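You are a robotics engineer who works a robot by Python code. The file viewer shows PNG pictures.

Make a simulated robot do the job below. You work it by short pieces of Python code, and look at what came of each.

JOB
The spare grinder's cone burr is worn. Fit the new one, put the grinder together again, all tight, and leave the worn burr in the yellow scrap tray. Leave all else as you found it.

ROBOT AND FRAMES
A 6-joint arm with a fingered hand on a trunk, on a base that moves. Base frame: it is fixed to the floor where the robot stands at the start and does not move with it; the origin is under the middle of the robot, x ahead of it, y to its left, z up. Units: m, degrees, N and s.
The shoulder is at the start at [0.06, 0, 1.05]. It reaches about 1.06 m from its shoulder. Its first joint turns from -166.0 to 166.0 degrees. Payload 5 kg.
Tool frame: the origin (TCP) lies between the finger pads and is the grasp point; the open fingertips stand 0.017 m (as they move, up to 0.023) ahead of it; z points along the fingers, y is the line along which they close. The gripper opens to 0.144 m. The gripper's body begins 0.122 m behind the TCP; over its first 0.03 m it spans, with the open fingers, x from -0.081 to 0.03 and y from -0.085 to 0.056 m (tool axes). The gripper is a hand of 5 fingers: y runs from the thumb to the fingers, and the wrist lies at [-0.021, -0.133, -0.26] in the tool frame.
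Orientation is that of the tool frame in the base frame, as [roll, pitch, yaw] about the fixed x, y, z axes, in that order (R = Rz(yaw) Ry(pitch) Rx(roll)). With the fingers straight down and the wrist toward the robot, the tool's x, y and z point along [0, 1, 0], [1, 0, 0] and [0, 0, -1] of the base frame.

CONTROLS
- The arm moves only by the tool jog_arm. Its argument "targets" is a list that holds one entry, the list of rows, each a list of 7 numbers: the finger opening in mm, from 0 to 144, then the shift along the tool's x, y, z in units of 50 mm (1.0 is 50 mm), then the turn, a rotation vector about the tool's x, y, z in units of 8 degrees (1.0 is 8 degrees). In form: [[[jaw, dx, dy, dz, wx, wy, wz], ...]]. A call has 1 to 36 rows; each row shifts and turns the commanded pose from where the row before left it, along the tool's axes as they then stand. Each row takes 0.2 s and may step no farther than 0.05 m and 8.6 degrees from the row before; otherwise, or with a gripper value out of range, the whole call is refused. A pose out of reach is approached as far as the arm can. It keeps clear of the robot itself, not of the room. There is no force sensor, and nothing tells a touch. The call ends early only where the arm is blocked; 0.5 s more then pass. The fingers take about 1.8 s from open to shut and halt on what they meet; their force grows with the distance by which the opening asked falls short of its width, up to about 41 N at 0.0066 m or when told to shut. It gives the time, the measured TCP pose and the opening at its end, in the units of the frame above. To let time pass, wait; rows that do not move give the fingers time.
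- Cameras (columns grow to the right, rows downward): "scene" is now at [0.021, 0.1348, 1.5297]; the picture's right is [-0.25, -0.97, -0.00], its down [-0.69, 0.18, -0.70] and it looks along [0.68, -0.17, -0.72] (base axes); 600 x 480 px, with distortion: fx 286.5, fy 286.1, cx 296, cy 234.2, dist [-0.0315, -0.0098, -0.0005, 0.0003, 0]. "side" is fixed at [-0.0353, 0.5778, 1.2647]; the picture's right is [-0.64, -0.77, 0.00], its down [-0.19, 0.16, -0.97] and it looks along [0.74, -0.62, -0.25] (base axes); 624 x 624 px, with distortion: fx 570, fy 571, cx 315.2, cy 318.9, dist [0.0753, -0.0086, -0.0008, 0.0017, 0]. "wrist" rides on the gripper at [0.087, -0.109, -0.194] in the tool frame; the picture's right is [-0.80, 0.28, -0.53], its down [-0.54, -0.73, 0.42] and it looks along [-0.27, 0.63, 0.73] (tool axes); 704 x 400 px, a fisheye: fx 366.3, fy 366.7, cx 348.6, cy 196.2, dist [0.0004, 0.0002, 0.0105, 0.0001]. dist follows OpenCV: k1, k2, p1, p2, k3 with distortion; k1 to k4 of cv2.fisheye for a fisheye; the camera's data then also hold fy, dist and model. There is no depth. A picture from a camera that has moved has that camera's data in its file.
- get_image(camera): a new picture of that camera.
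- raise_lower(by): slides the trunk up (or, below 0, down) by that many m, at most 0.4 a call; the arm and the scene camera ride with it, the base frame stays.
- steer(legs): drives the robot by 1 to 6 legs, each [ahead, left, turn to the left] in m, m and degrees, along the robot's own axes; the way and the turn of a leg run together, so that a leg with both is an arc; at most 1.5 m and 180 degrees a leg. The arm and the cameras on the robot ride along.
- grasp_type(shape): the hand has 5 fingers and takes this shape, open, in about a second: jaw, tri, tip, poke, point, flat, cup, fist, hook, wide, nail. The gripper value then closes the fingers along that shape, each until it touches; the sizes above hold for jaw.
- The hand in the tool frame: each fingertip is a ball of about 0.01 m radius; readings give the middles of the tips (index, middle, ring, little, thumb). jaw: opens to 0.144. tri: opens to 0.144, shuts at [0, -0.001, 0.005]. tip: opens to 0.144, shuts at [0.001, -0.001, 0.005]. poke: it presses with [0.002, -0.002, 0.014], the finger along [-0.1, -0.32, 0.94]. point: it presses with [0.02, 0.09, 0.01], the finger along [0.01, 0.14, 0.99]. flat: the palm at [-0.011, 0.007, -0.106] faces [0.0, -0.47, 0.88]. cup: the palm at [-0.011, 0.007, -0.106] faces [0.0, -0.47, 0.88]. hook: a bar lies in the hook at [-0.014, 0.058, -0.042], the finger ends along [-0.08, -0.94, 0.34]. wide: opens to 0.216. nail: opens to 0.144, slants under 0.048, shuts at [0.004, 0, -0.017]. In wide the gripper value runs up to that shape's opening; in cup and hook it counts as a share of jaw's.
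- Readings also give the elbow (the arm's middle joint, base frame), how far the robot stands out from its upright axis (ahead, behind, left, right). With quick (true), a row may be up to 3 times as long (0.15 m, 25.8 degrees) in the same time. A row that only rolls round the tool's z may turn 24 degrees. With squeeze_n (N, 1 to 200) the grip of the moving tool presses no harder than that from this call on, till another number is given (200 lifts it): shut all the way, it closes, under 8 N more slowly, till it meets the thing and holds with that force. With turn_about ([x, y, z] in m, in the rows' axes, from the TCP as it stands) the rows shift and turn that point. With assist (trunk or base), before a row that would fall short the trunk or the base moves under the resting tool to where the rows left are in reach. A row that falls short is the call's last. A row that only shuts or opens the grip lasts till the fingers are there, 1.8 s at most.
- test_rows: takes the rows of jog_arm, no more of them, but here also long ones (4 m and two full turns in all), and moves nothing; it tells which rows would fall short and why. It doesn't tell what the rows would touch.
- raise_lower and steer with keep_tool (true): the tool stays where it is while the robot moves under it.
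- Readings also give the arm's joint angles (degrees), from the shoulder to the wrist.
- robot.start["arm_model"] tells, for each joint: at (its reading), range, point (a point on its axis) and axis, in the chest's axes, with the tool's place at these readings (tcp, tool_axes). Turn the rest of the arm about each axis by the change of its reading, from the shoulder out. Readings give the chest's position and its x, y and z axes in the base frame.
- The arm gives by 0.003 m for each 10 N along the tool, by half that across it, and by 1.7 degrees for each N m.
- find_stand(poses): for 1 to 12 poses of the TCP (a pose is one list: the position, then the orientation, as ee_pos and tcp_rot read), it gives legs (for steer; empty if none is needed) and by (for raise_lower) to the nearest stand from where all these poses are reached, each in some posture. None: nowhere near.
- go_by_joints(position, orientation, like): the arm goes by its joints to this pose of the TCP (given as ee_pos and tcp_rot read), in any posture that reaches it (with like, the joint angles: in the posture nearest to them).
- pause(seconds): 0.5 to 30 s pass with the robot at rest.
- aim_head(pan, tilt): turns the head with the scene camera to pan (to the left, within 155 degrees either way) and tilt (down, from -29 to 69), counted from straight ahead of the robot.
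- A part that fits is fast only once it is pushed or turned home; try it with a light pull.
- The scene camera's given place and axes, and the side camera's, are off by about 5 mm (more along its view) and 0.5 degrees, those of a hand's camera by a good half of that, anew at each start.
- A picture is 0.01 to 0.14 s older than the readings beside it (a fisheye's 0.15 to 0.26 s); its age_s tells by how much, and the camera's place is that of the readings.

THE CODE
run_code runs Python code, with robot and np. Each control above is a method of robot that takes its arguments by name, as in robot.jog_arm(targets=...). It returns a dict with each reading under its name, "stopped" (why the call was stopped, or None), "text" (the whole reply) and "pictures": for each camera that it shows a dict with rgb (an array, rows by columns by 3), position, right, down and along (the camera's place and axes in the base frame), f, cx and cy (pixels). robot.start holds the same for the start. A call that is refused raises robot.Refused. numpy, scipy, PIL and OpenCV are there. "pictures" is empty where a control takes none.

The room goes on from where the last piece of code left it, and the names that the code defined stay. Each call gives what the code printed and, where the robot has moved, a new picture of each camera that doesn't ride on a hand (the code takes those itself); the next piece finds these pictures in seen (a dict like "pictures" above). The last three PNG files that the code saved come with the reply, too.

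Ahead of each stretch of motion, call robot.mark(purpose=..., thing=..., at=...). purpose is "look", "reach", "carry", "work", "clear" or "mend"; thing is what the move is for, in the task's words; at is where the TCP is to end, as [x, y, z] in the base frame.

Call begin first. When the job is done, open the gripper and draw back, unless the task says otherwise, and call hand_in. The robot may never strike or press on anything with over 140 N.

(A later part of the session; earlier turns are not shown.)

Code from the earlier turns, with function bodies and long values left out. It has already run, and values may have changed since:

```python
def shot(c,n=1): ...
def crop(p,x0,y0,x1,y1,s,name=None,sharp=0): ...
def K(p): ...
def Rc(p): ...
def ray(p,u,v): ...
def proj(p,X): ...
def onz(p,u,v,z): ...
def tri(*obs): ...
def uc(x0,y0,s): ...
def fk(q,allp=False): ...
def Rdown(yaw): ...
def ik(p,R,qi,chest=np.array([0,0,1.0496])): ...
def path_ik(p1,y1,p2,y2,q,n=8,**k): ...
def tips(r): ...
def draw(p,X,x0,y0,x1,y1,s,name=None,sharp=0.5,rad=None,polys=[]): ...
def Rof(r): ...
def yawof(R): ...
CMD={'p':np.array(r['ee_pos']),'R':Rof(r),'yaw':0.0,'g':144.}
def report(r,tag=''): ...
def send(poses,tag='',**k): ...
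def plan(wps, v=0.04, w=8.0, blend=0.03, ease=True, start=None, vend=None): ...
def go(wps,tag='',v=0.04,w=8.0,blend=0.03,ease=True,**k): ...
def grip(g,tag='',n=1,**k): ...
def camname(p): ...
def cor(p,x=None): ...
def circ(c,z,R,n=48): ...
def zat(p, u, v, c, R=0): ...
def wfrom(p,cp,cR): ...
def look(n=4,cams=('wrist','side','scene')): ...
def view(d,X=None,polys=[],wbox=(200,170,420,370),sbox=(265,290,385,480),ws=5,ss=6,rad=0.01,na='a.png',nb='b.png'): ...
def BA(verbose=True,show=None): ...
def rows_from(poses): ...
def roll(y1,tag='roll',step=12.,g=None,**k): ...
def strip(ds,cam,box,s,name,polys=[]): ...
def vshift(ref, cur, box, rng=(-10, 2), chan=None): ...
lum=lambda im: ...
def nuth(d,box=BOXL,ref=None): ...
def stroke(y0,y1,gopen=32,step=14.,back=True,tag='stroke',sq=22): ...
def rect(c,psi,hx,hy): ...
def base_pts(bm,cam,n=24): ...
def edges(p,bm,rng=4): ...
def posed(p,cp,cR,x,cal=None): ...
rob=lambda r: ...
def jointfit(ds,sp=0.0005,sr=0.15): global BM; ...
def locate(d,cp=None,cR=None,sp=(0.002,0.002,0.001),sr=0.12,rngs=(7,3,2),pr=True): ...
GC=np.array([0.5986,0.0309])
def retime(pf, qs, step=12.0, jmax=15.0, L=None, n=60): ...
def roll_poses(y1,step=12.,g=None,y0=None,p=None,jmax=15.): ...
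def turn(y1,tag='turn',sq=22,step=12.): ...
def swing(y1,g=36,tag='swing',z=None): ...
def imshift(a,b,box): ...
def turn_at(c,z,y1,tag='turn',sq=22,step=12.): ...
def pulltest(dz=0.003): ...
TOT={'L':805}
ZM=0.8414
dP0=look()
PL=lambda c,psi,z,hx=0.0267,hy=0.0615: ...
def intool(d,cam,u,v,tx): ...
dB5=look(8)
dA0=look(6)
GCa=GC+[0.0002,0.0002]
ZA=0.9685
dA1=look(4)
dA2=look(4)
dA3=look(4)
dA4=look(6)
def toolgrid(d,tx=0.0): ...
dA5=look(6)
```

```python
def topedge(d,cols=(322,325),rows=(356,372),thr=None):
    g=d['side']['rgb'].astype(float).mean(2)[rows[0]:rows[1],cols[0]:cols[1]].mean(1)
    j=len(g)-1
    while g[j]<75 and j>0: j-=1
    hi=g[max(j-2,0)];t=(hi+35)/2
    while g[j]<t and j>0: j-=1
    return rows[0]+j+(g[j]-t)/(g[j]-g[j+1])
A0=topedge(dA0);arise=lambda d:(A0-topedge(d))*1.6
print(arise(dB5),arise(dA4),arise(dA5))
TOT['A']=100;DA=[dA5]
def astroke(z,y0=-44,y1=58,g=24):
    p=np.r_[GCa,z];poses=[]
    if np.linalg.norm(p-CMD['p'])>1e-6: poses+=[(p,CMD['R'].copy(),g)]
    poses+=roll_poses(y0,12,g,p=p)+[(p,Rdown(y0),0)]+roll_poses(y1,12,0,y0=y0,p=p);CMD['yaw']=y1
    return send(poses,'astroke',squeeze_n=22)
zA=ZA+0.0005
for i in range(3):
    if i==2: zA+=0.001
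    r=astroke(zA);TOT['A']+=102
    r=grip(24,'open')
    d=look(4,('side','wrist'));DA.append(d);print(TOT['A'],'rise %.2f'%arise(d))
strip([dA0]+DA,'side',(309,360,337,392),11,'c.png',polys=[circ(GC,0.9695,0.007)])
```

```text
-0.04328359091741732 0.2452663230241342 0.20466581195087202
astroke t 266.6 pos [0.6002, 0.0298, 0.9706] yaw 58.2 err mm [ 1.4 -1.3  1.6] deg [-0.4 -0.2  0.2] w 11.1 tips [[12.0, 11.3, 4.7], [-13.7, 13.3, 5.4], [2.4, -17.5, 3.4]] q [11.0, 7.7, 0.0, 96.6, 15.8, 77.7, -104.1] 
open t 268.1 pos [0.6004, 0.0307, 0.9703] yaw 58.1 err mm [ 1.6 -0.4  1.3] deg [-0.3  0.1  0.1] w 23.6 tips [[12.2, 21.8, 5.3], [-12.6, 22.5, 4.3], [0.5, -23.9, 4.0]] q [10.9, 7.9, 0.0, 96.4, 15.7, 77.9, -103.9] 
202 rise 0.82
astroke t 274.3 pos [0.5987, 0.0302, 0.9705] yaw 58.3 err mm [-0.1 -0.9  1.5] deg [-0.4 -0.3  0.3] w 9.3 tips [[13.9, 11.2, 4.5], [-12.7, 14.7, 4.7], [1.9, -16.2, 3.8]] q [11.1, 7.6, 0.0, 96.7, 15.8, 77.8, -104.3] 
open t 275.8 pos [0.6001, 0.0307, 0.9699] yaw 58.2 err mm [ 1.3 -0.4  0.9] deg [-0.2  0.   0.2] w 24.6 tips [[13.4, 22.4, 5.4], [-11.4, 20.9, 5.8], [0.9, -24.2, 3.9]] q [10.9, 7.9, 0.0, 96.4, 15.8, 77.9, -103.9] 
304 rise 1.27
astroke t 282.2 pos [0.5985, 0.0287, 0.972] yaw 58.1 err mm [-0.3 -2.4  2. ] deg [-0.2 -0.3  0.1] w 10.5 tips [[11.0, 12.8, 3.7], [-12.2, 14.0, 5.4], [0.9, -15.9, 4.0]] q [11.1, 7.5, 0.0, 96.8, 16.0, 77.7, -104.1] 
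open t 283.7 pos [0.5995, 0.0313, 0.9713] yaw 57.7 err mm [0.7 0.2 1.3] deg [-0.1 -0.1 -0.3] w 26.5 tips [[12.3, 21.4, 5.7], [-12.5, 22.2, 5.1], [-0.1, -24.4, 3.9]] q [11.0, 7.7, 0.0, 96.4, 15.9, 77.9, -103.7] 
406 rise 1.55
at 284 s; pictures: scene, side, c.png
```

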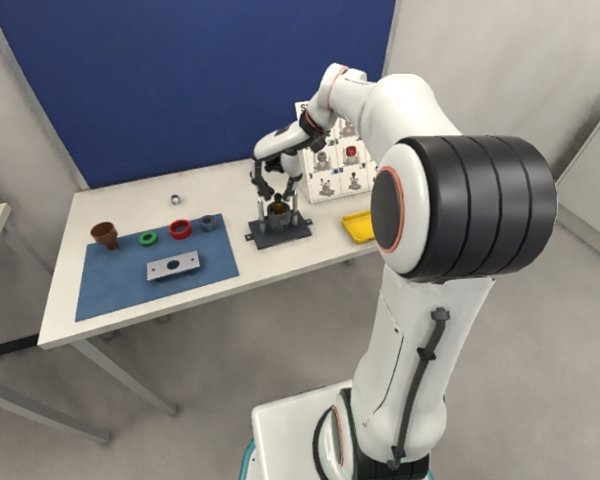

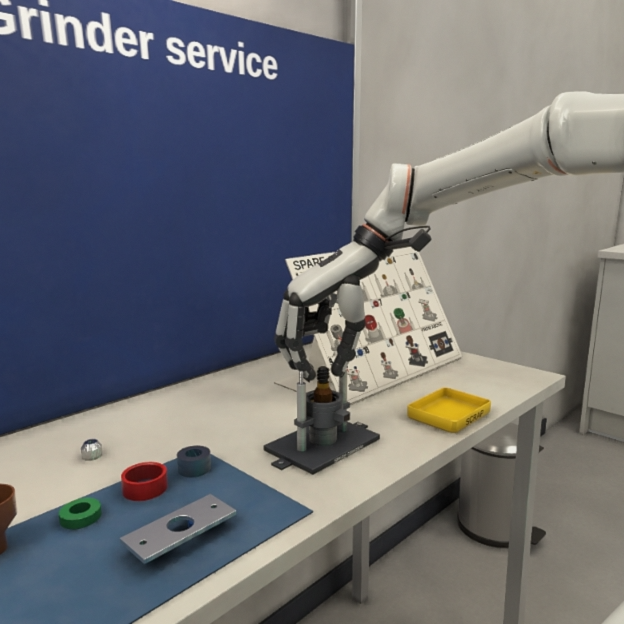

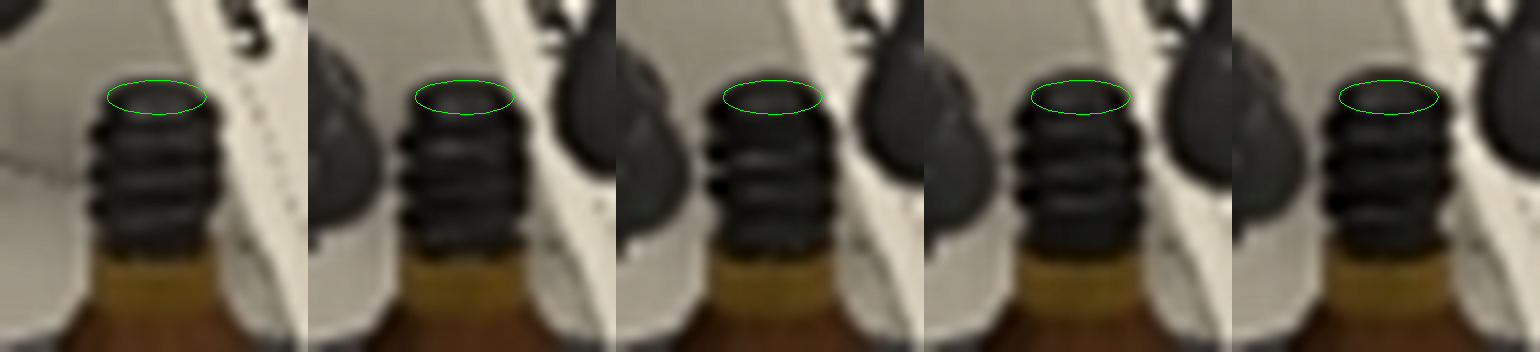

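```python
free=False
for i in range(7):
    if i in(2,5): zA+=0.001
    r=astroke(zA);TOT['A']+=102
    if TOT['A'] in(814,1120):
        a=look(4,('side','wrist'));r=go([([*GCa,zA+0.004],58,0)],'pull',v=0.002);b=look(4,('side','wrist'))
        print(TOT['A'],'gripped %.2f pulled %.2f'%(arise(a),arise(b)))
        if arise(b)-arise(a)>1.0 or TOT['A']==1120: break
    r=grip(24,'open')
    d=look(4,('side','wrist'));DA.append(d);print(TOT['A'],'rise %.2f'%arise(d))
strip([dA0,DA[-1],a,b],'side',(305,355,341,395),10,'c.png',polys=[circ(GC,0.9695,0.007)])
```

```text
astroke t 290.0 pos [0.599, 0.0299, 0.9712] yaw 58.3 err mm [ 0.2 -1.2  1.2] deg [-0.1 -0.3  0.3] w 10.4 tips [[12.2, 10.6, 4.5], [-12.3, 14.1, 5.2], [0.5, -16.8, 3.8]] q [11.1, 7.7, 0.0, 96.5, 15.9, 78.0, -104.2] 
open t 291.5 pos [0.6008, 0.0325, 0.9709] yaw 58.1 err mm [2.  1.4 0.9] deg [-0.1 -0.1  0.1] w 26.3 tips [[12.4, 22.2, 6.3], [-13.3, 22.1, 4.6], [0.2, -24.3, 4.1]] q [10.9, 7.8, 0.0, 96.2, 15.7, 78.1, -103.8] 
508 rise 1.70
astroke t 298.2 pos [0.6011, 0.0306, 0.9715] yaw 58.3 err mm [ 2.3 -0.5  1.5] deg [-0.  -0.2  0.3] w 11.4 tips [[11.7, 12.0, 4.6], [-13.7, 11.6, 4.9], [0.6, -18.2, 3.6]] q [11.1, 7.9, 0.0, 96.2, 15.8, 78.1, -104.3] 
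open t 299.7 pos [0.6009, 0.0314, 0.9709] yaw 58.1 err mm [2.1 0.3 0.9] deg [-0.   0.1  0.1] w 22.9 tips [[11.9, 22.4, 6.1], [-12.0, 22.5, 6.3], [-0.1, -22.4, 3.7]] q [10.9, 8.0, 0.0, 96.1, 15.6, 78.3, -103.8] 
610 rise 1.85
astroke t 306.6 pos [0.599, 0.0298, 0.9723] yaw 58.1 err mm [ 0.2 -1.3  1.3] deg [-0.3 -0.4  0.1] w 8.9 tips [[12.4, 11.5, 5.0], [-13.3, 12.9, 5.2], [-0.5, -17.0, 3.6]] q [10.9, 7.5, 0.0, 96.5, 15.7, 77.8, -104.0] 
open t 308.1 pos [0.6006, 0.0307, 0.9714] yaw 58.0 err mm [ 1.8 -0.4  0.4] deg [-0.3 -0.1 -0. ] w 24.8 tips [[11.8, 21.7, 6.1], [-11.7, 21.7, 4.8], [0.0, -24.0, 3.9]] q [10.9, 7.8, 0.0, 96.2, 15.6, 78.0, -103.7] 
712 rise 2.23
astroke t 314.7 pos [0.6002, 0.03, 0.9733] yaw 57.9 err mm [ 1.4 -1.1  2.3] deg [-0.3 -0.3 -0.1] w 9.0 tips [[11.9, 11.7, 4.9], [-13.2, 13.1, 4.6], [1.2, -17.1, 4.2]] q [11.0, 7.6, 0.0, 96.3, 15.7, 78.0, -103.7] 
pull t 315.3 pos [0.6004, 0.0292, 0.9736] yaw 58.0 err mm [ 1.6 -1.9 -1.4] deg [-0.2 -0.3 -0. ] w 7.7 tips [[12.9, 11.0, 5.7], [-13.2, 13.1, 4.6], [1.2, -17.1, 4.2]] q [11.0, 7.5, 0.0, 96.4, 15.7, 78.1, -103.9] 
814 gripped 2.80 pulled 2.86
open t 316.8 pos [0.6001, 0.0316, 0.9757] yaw 57.9 err mm [1.3 0.5 0.7] deg [-0.1 -0.2 -0.1] w 25.9 tips [[13.5, 22.5, 6.0], [-12.5, 22.0, 6.4], [0.2, -23.5, 4.2]] q [10.9, 7.5, 0.0, 96.0, 15.4, 78.4, -103.5] 
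814 rise 2.76
astroke t 323.4 pos [0.6003, 0.0301, 0.9723] yaw 57.9 err mm [ 1.5 -1.   1.3] deg [-0.2 -0.2 -0.1] w 9.2 tips [[11.7, 12.0, 5.5], [-13.1, 12.4, 4.7], [2.5, -17.3, 3.9]] q [11.0, 7.6, 0.0, 96.4, 15.7, 77.8, -103.8] 
open t 324.9 pos [0.5998, 0.0306, 0.9727] yaw 57.9 err mm [ 1.  -0.5  1.7] deg [-0.3 -0.1 -0.1] w 25.0 tips [[12.1, 22.1, 5.8], [-12.1, 21.5, 6.2], [0.0, -23.1, 4.2]] q [10.8, 7.6, 0.0, 96.4, 15.6, 77.7, -103.5] 
916 rise 2.80
astroke t 331.4 pos [0.5997, 0.0282, 0.9739] yaw 58.1 err mm [ 0.9 -2.9  1.9] deg [-0.1 -0.2  0.1] w 10.3 tips [[12.3, 12.3, 5.1], [-11.1, 13.6, 4.2], [0.9, -17.5, 3.9]] q [11.1, 7.6, 0.0, 96.3, 15.8, 78.4, -104.3] 
open t 332.9 pos [0.6, 0.0317, 0.974] yaw 58.1 err mm [1.2 0.6 2. ] deg [-0.1 -0.   0.1] w 22.5 tips [[11.4, 21.7, 6.3], [-11.5, 21.2, 5.4], [-0.6, -24.0, 5.7]] q [10.9, 7.8, 0.0, 96.0, 15.5, 78.5, -103.7] 
1018 rise 3.14
astroke t 339.4 pos [0.5997, 0.0292, 0.9742] yaw 58.2 err mm [ 0.9 -1.9  2.2] deg [-0.4 -0.6  0.2] w 7.7 tips [[12.1, 12.1, 4.7], [-12.5, 13.4, 5.5], [0.9, -16.2, 6.2]] q [11.0, 7.3, 0.0, 96.6, 15.8, 77.7, -104.1] 
pull t 339.9 pos [0.5999, 0.0292, 0.9747] yaw 58.1 err mm [ 1.1 -1.9 -1.3] deg [-0.4 -0.   0.1] w 7.8 tips [[12.1, 12.1, 4.7], [-12.5, 13.4, 5.5], [0.0, -16.3, 4.3]] q [11.0, 7.7, 0.0, 96.0, 15.3, 78.5, -103.9] 
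1120 gripped 3.58 pulled 3.58
at 340 s; pictures: scene, side, c.png
```

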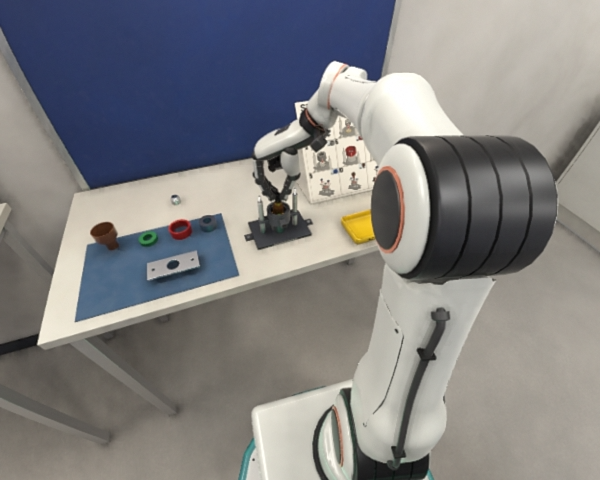

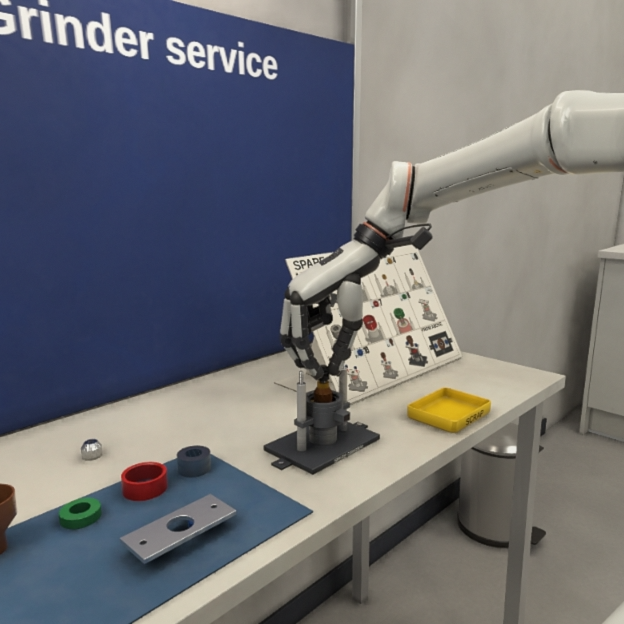

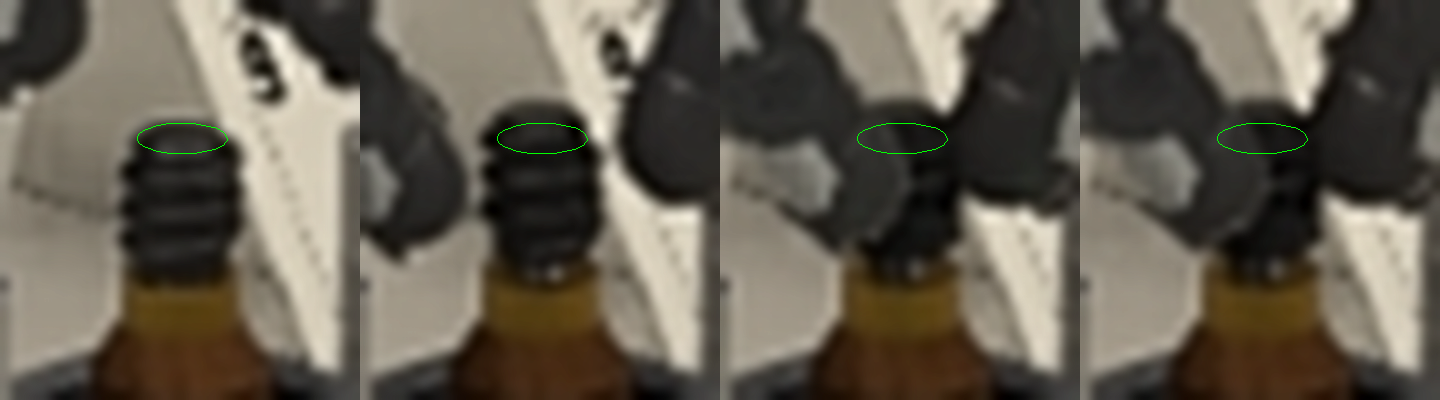

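```python
for i in range(3):
    r=grip(24,'open')
    if i==1: zA+=0.0007
    r=astroke(zA);TOT['A']+=102
    a=look(4,('side','wrist'));r=go([([*GCa,zA+0.004],58,0)],'pull',v=0.002);b=look(4,('side','wrist'))
    print(TOT['A'],'gripped %.2f pulled %.2f'%(arise(a),arise(b)))
    if arise(b)-arise(a)>0.6: break
strip([dA0,DA[-1],a,b],'side',(305,355,341,395),10,'c.png',polys=[circ(GC,0.9695,0.007)])
```

```text
open t 341.4 pos [0.6008, 0.0316, 0.9766] yaw 58.1 err mm [2.  0.5 0.6] deg [-0.3  0.1  0.1] w 25.0 tips [[12.7, 21.5, 6.2], [-13.6, 21.9, 5.1], [0.4, -24.1, 3.9]] q [10.9, 7.8, 0.0, 95.5, 15.1, 78.9, -103.5] 
astroke t 348.3 pos [0.5993, 0.0294, 0.9733] yaw 58.0 err mm [ 0.5 -1.7  1.3] deg [-0.3 -0.5  0. ] w 9.0 tips [[13.1, 12.0, 4.9], [-12.3, 15.6, 5.5], [1.3, -16.3, 3.9]] q [11.0, 7.4, 0.0, 96.5, 15.8, 77.8, -104.1] 
pull t 349.1 pos [0.599, 0.0289, 0.9763] yaw 58.1 err mm [ 0.2 -2.2  0.3] deg [-0.2 -0.2  0.1] w 9.1 tips [[11.9, 12.5, 5.1], [-13.1, 14.4, 4.1], [-0.2, -16.1, 3.6]] q [11.0, 7.5, 0.0, 96.0, 15.4, 78.5, -103.9] 
1222 gripped 4.13 pulled 7.39
at 349 s; pictures: scene, side, c.png
```

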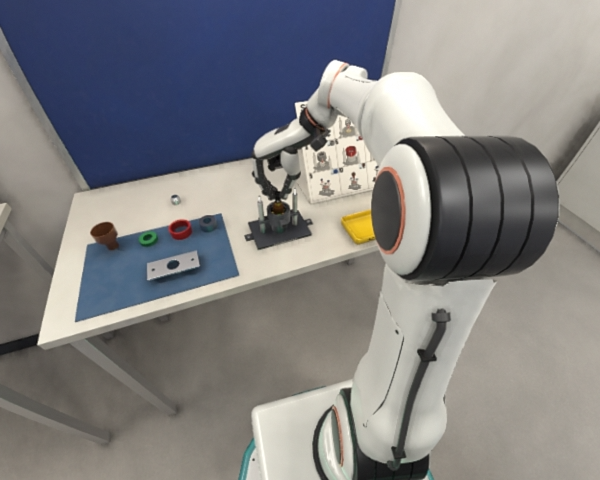

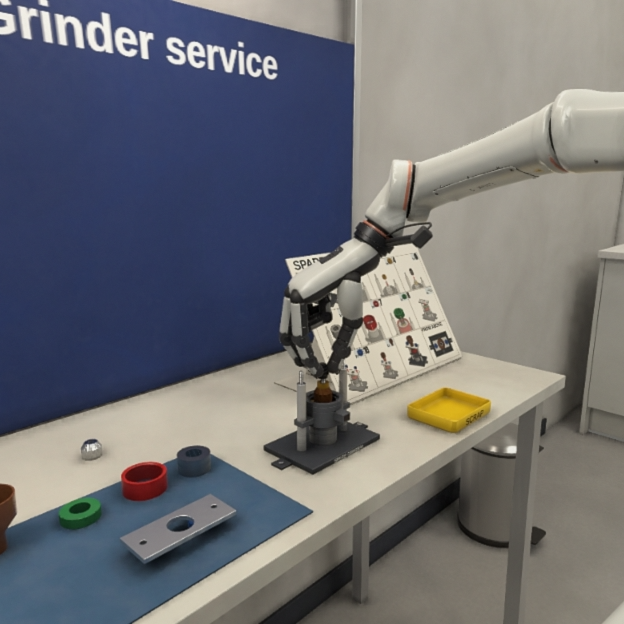

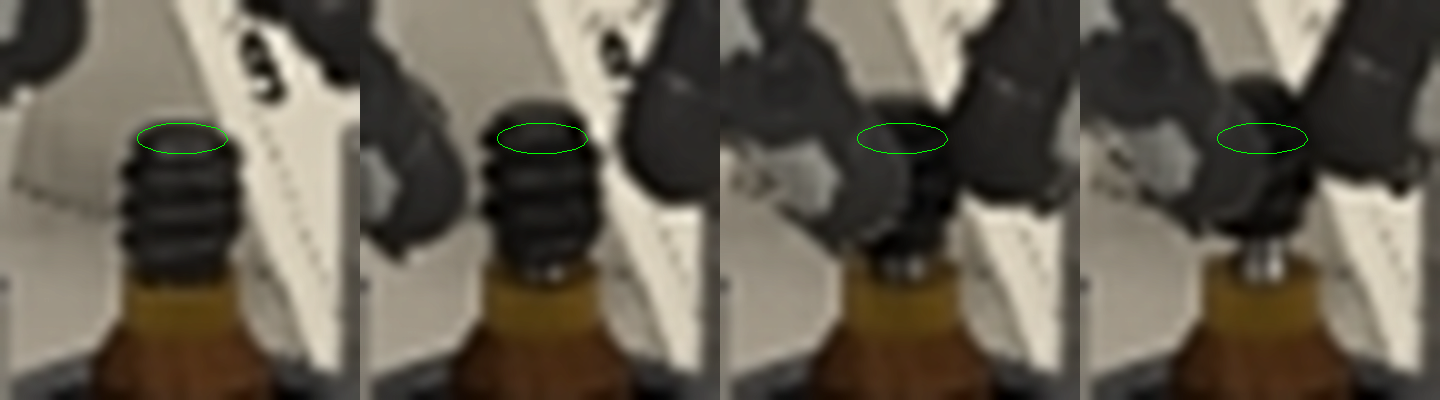

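```python
PA=np.array([0.57,0.215])
robot.mark(purpose='carry',thing='feed screw',at=[*PA,0.863])
c2=GCa+[0.0005,0.001]
r=go([([*c2,zA+0.008],58,0),([*c2,1.008],58,0)],'lift',v=0.006,blend=0.002)
dA6=look(6);locate(dA6)
view(dA6,polys=[],sbox=(295,335,355,410),ss=14,rad=0.009,wbox=(240,220,400,360),ws=7)
```

```text
lift t 351.2 pos [0.6012, 0.0314, 1.0086] yaw 58.0 err mm [ 1.9 -0.7  0.6] deg [-0.2 -0.2 -0. ] w 9.7 tips [[11.9, 12.5, 5.1], [-13.0, 15.8, 6.2], [-2.0, -14.9, 3.4]] q [10.8, 7.1, 0.0, 91.8, 12.6, 82.9, -102.3] 
loc off mm [ 0.2 -0.1 -0.8] deg [-0.01 -0.04  0.03] sides [ 7 11 13 23] med px 0.20 sd [0.4 0.4 0.5]
at 351 s; pictures: scene, side, a.png, b.png
```

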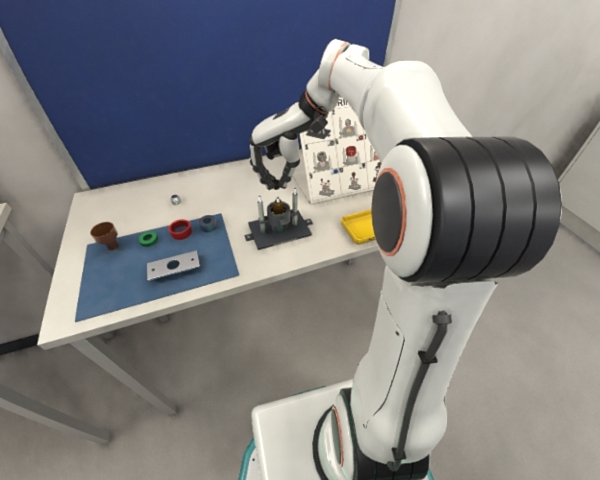

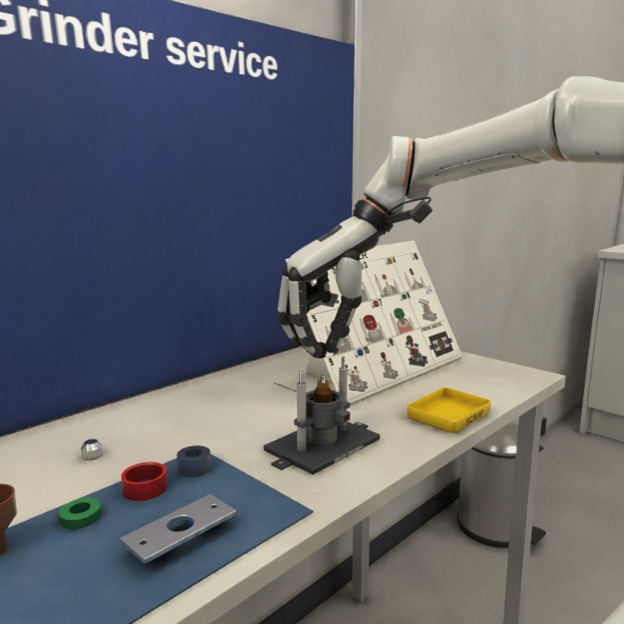

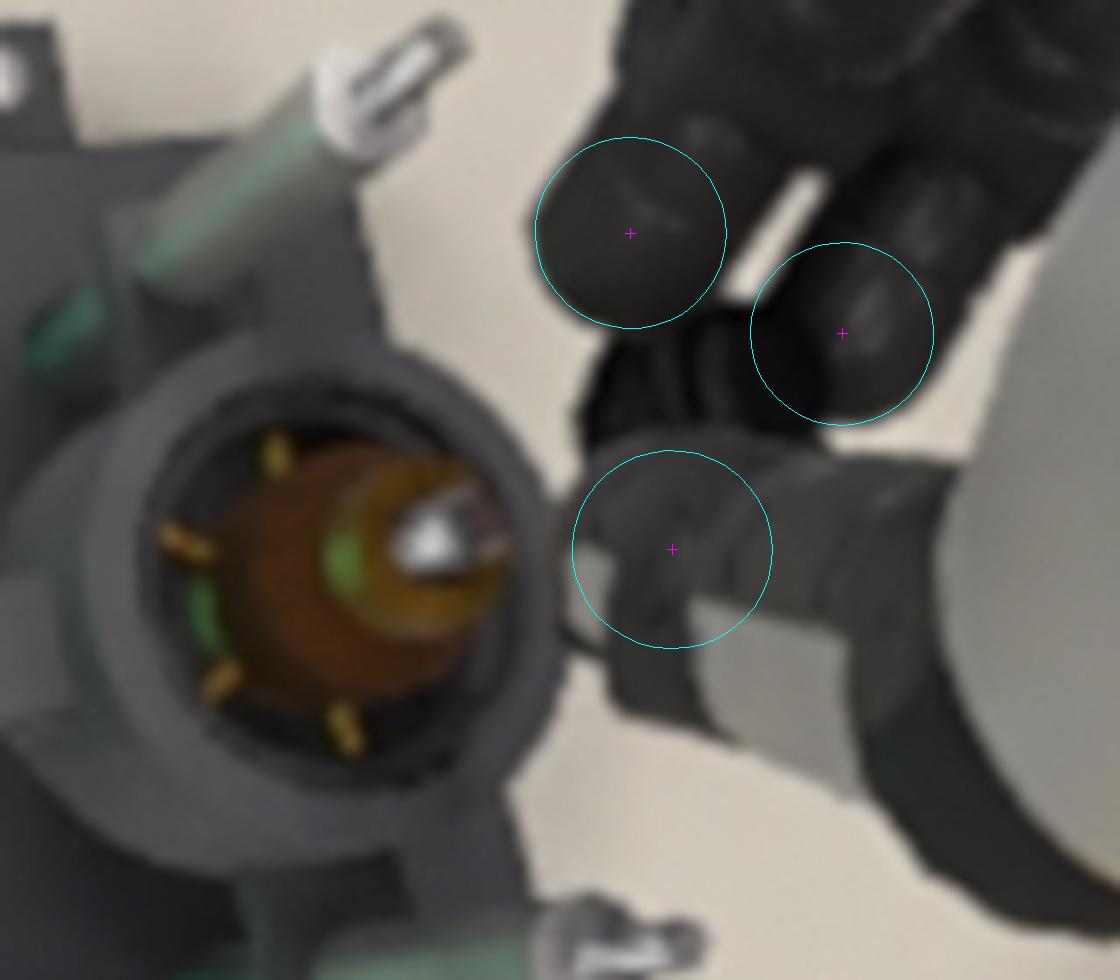

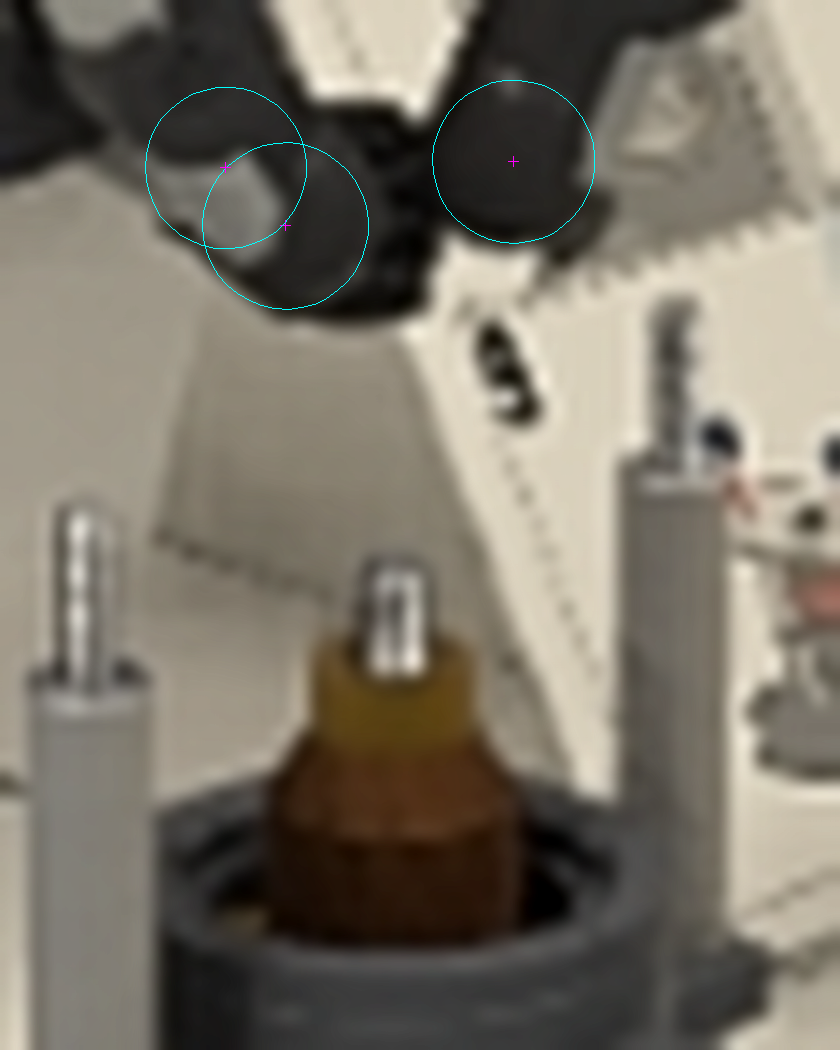

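```python
f14=uc(295,335,14);sd=cor(dA6['side'])
print('auger bottom',zat(sd,*f14(352,324),c2,0.0075),'top',zat(sd,*f14(358,100),c2,-0.007),'shaft top',zat(sd,*f14(395,556),GC,-0.003))
r=go([([*c2+[0,0.02],1.022],56,0),([0.575,0.17,1.01],44,0),([*PA,0.94],40,0),([*PA,0.868],40,0)],'carry',v=0.035)
dA7=look(6)
view(dA7,polys=[circ(PA,ZM,0.0075)],sbox=(190,440,270,510),ss=13,rad=0.009,wbox=(260,220,400,340),ws=7)
```

```text
auger bottom 0.9895821545975139 top 1.0107626580177707 shaft top 0.9586252258432271
carry t 354.0 pos [0.5711, 0.2149, 0.8671] yaw 40.2 err mm [ 1.1 -0.1 -0.9] deg [-0.2 -0.3  0.2] w 9.0 tips [[11.9, 12.5, 5.1], [-12.8, 15.2, 5.1], [0.1, -15.1, 3.7]] q [-15.0, 3.3, 0.0, 116.7, 22.6, 33.8, -57.2]
at 354 s; pictures: scene, side, a.png, b.png
```

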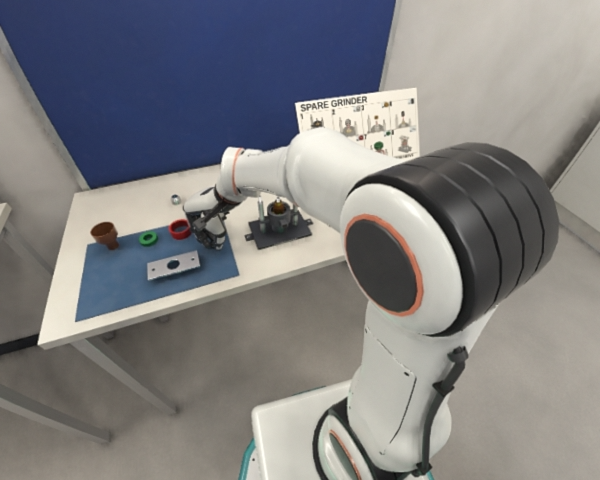

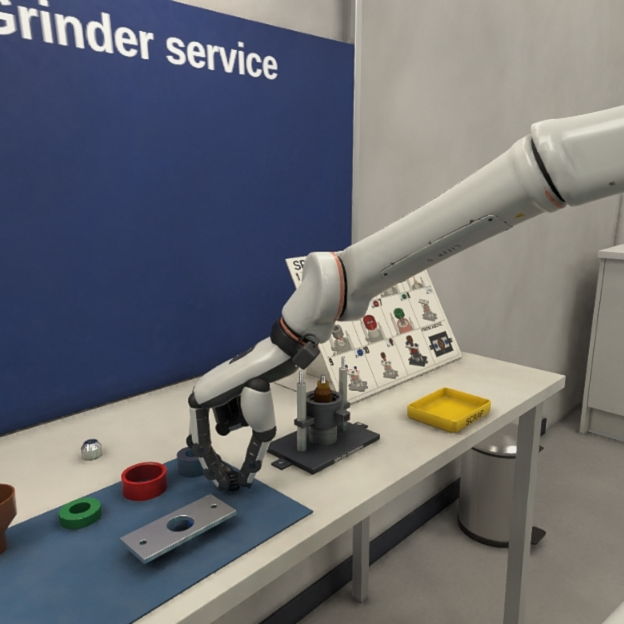

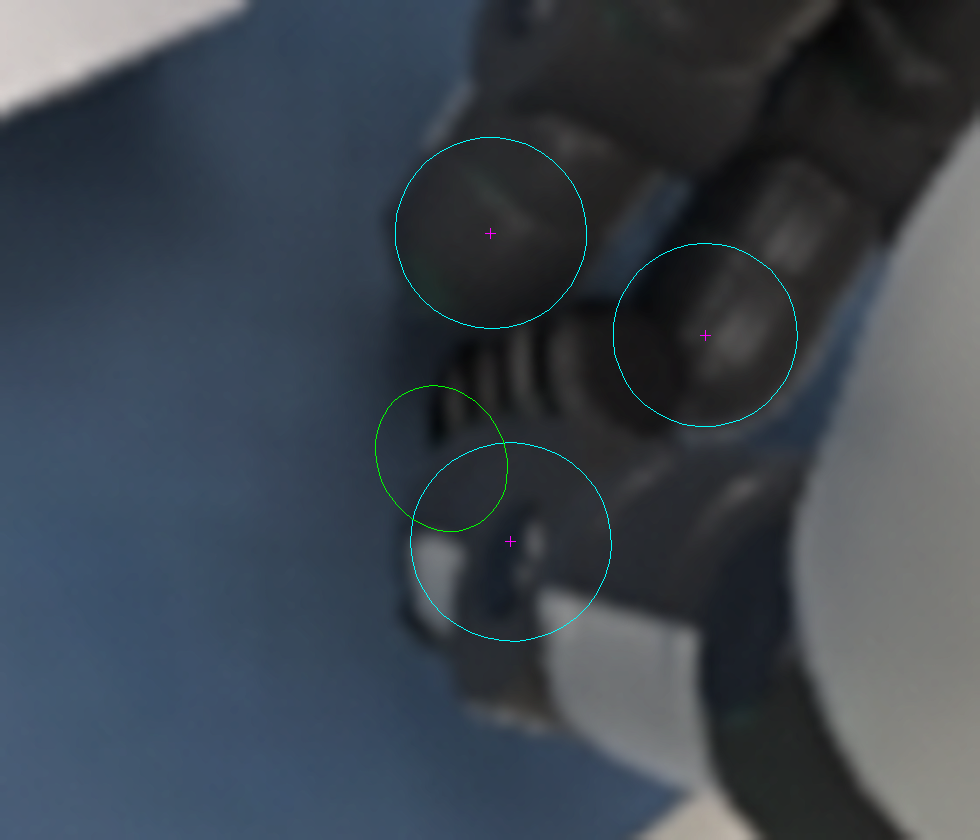

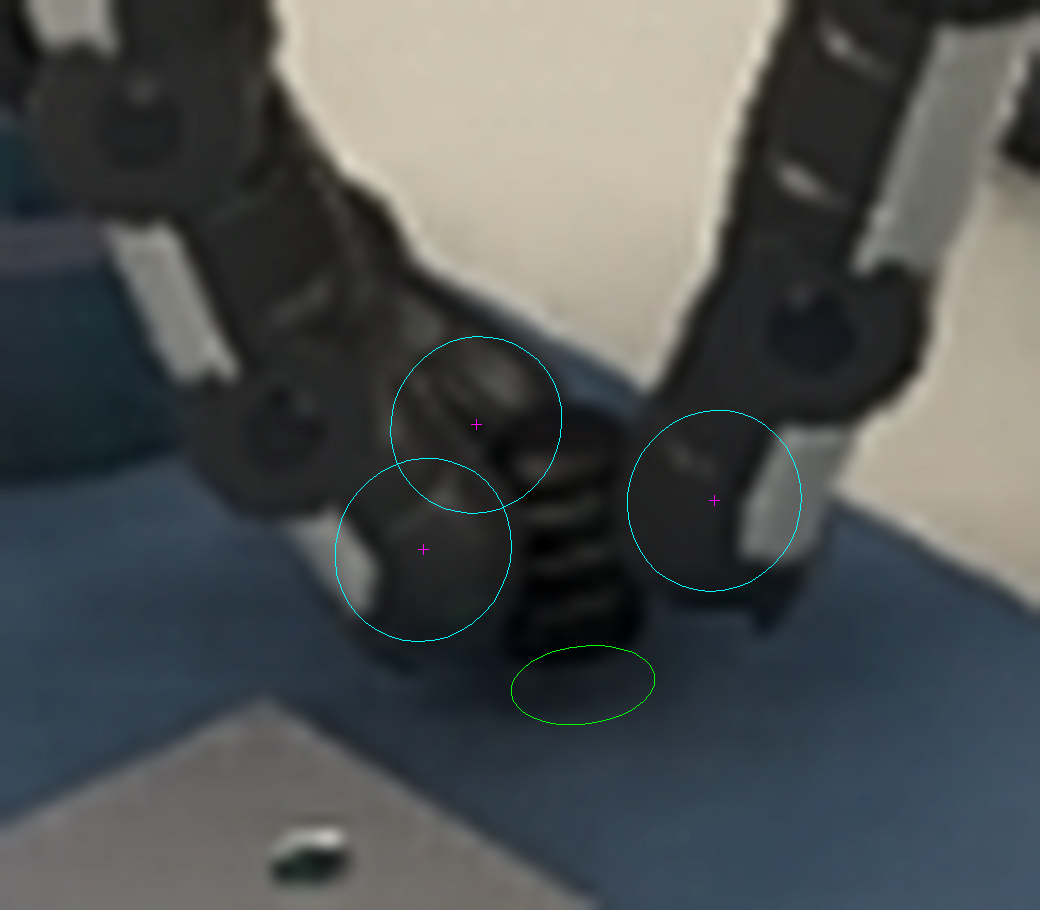

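```python
r=go([([*PA,0.8602],40,0)],'set',v=0.003)
dA8=look(3)
robot.mark(purpose='clear',thing='feed screw',at=[*PA,0.9])
r=send([(CMD['p'].copy(),CMD['R'].copy(),g) for g in (14,28)],'open')
dA9=look(6)
view(dA9,polys=[circ(PA,ZM,0.0075),circ(PA,ZM+0.022,0.007)],sbox=(190,440,270,510),ss=13,rad=0.009,wbox=(260,220,400,340),ws=7)
```

```text
set t 355.3 pos [0.5709, 0.2153, 0.8633] yaw 40.2 err mm [0.9 0.3 3.1] deg [-0.1 -0.3  0.2] w 9.7 tips [[12.0, 11.3, 5.4], [-12.8, 15.2, 5.1], [-0.2, -17.0, 3.9]] q [-15.0, 3.8, 0.0, 116.9, 23.6, 32.9, -57.9] 
open t 357.2 pos [0.5719, 0.2157, 0.8611] yaw 40.2 err mm [1.9 0.7 0.9] deg [-0.2 -0.1  0.2] w 27.3 tips [[11.9, 23.2, 5.7], [-11.7, 23.3, 6.5], [-0.1, -25.6, 4.6]] q [-15.0, 4.0, 0.0, 117.0, 23.6, 32.9, -57.9]
at 357 s; pictures: scene, side, a.png, b.png
```

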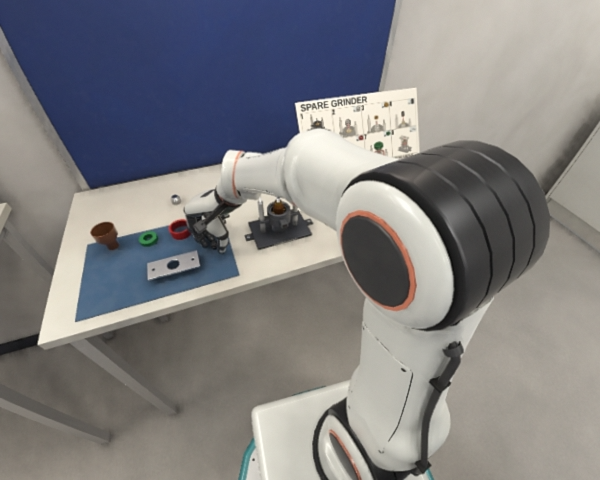

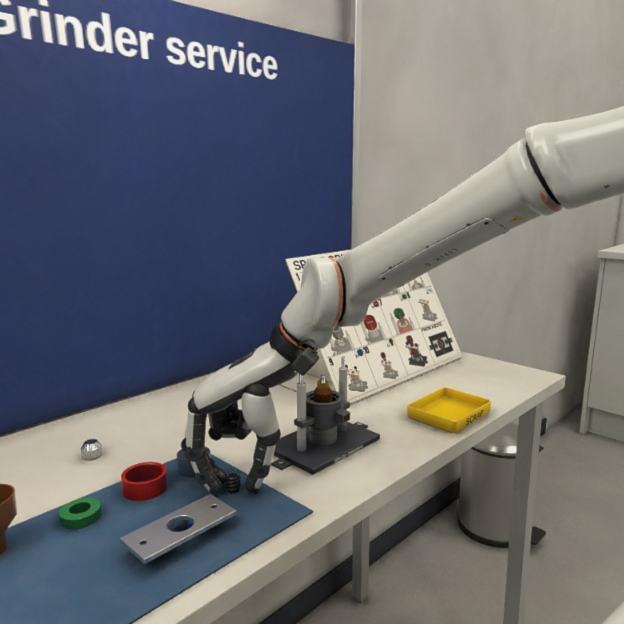

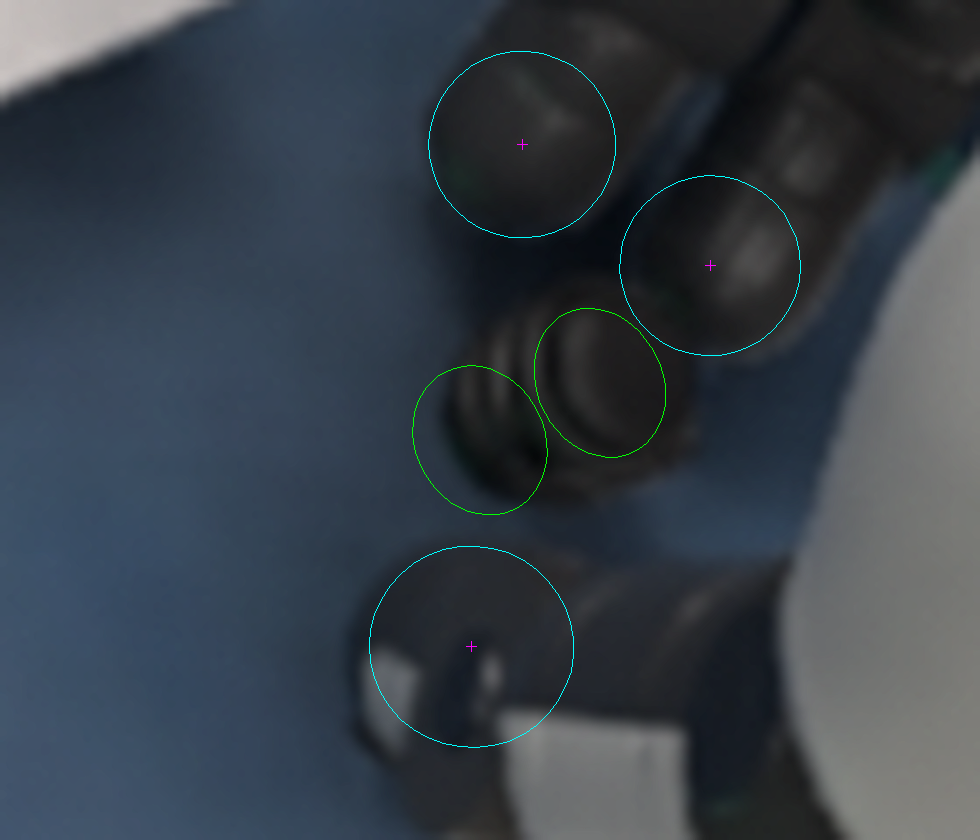

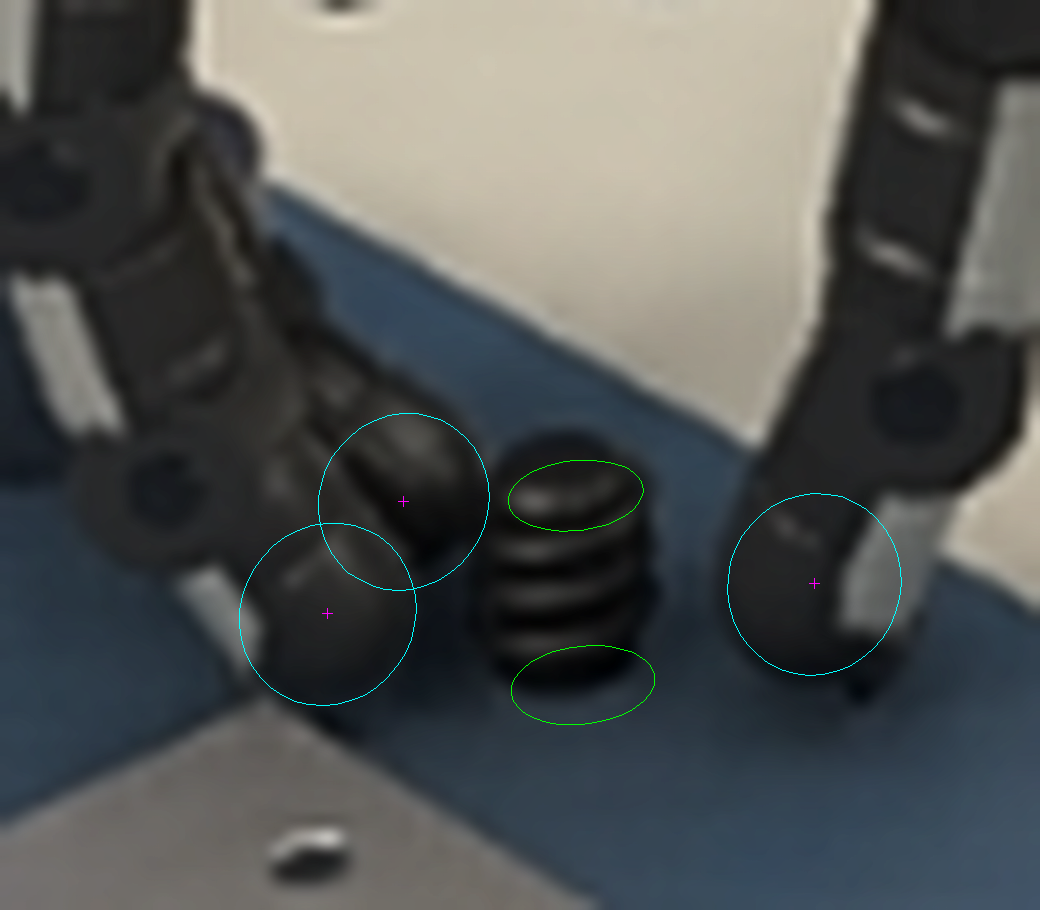

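```python
robot.mark(purpose='reach',thing='worn burr',at=[*GC,0.9385])
YB=42.
r=go([([*PA,0.885],40,30)],'up',v=0.012,ease=False)
r=go([([*PA,0.95],40,34),([0.585,0.13,1.02],YB,38),([*GCa,1.02],YB,38),([*GCa,0.98],YB,38)],'toBurr')
dW0=look(6);locate(dW0)
view(dW0,polys=[circ(GC,0.9586,0.004),circ(GC,0.9475,0.009),circ(GC,0.9315,0.0145),circ(GC,0.9228,0.0245)],sbox=None,rad=0.009,wbox=(240,220,400,360),ws=7)
crop(dW0['side'],395,375,505,445,10,'b.png',0.5)
crop(dP0['scene'],330,195,410,255,12,'c.png',0.5)
```

```text
up t 358.2 pos [0.5727, 0.2145, 0.8856] yaw 40.2 err mm [ 2.7 -0.5  0.6] deg [-0.2 -0.2  0.2] w 30.0 tips [[12.8, 24.4, 4.5], [-11.3, 24.4, 5.0], [-0.1, -25.6, 4.6]] q [-14.9, 2.3, 0.0, 115.2, 19.7, 36.4, -55.5] 
toBurr t 360.8 pos [0.6011, 0.0315, 0.9827] yaw 41.9 err mm [2.3 0.4 2.7] deg [-0.2  0.1 -0.1] w 38.5 tips [[11.5, 27.6, 5.5], [-11.9, 29.3, 4.4], [-0.8, -31.3, 4.4]] q [9.2, 2.0, 0.0, 101.7, 16.1, 65.9, -83.4] 
loc off mm [-0.9  0.5 -0.3] deg [ 0.03 -0.   -0.04] sides [ 5  5 18 21] med px 0.17 sd [0.3 0.3 0.5]
at 361 s; pictures: scene, side, a.png, b.png, c.png
```

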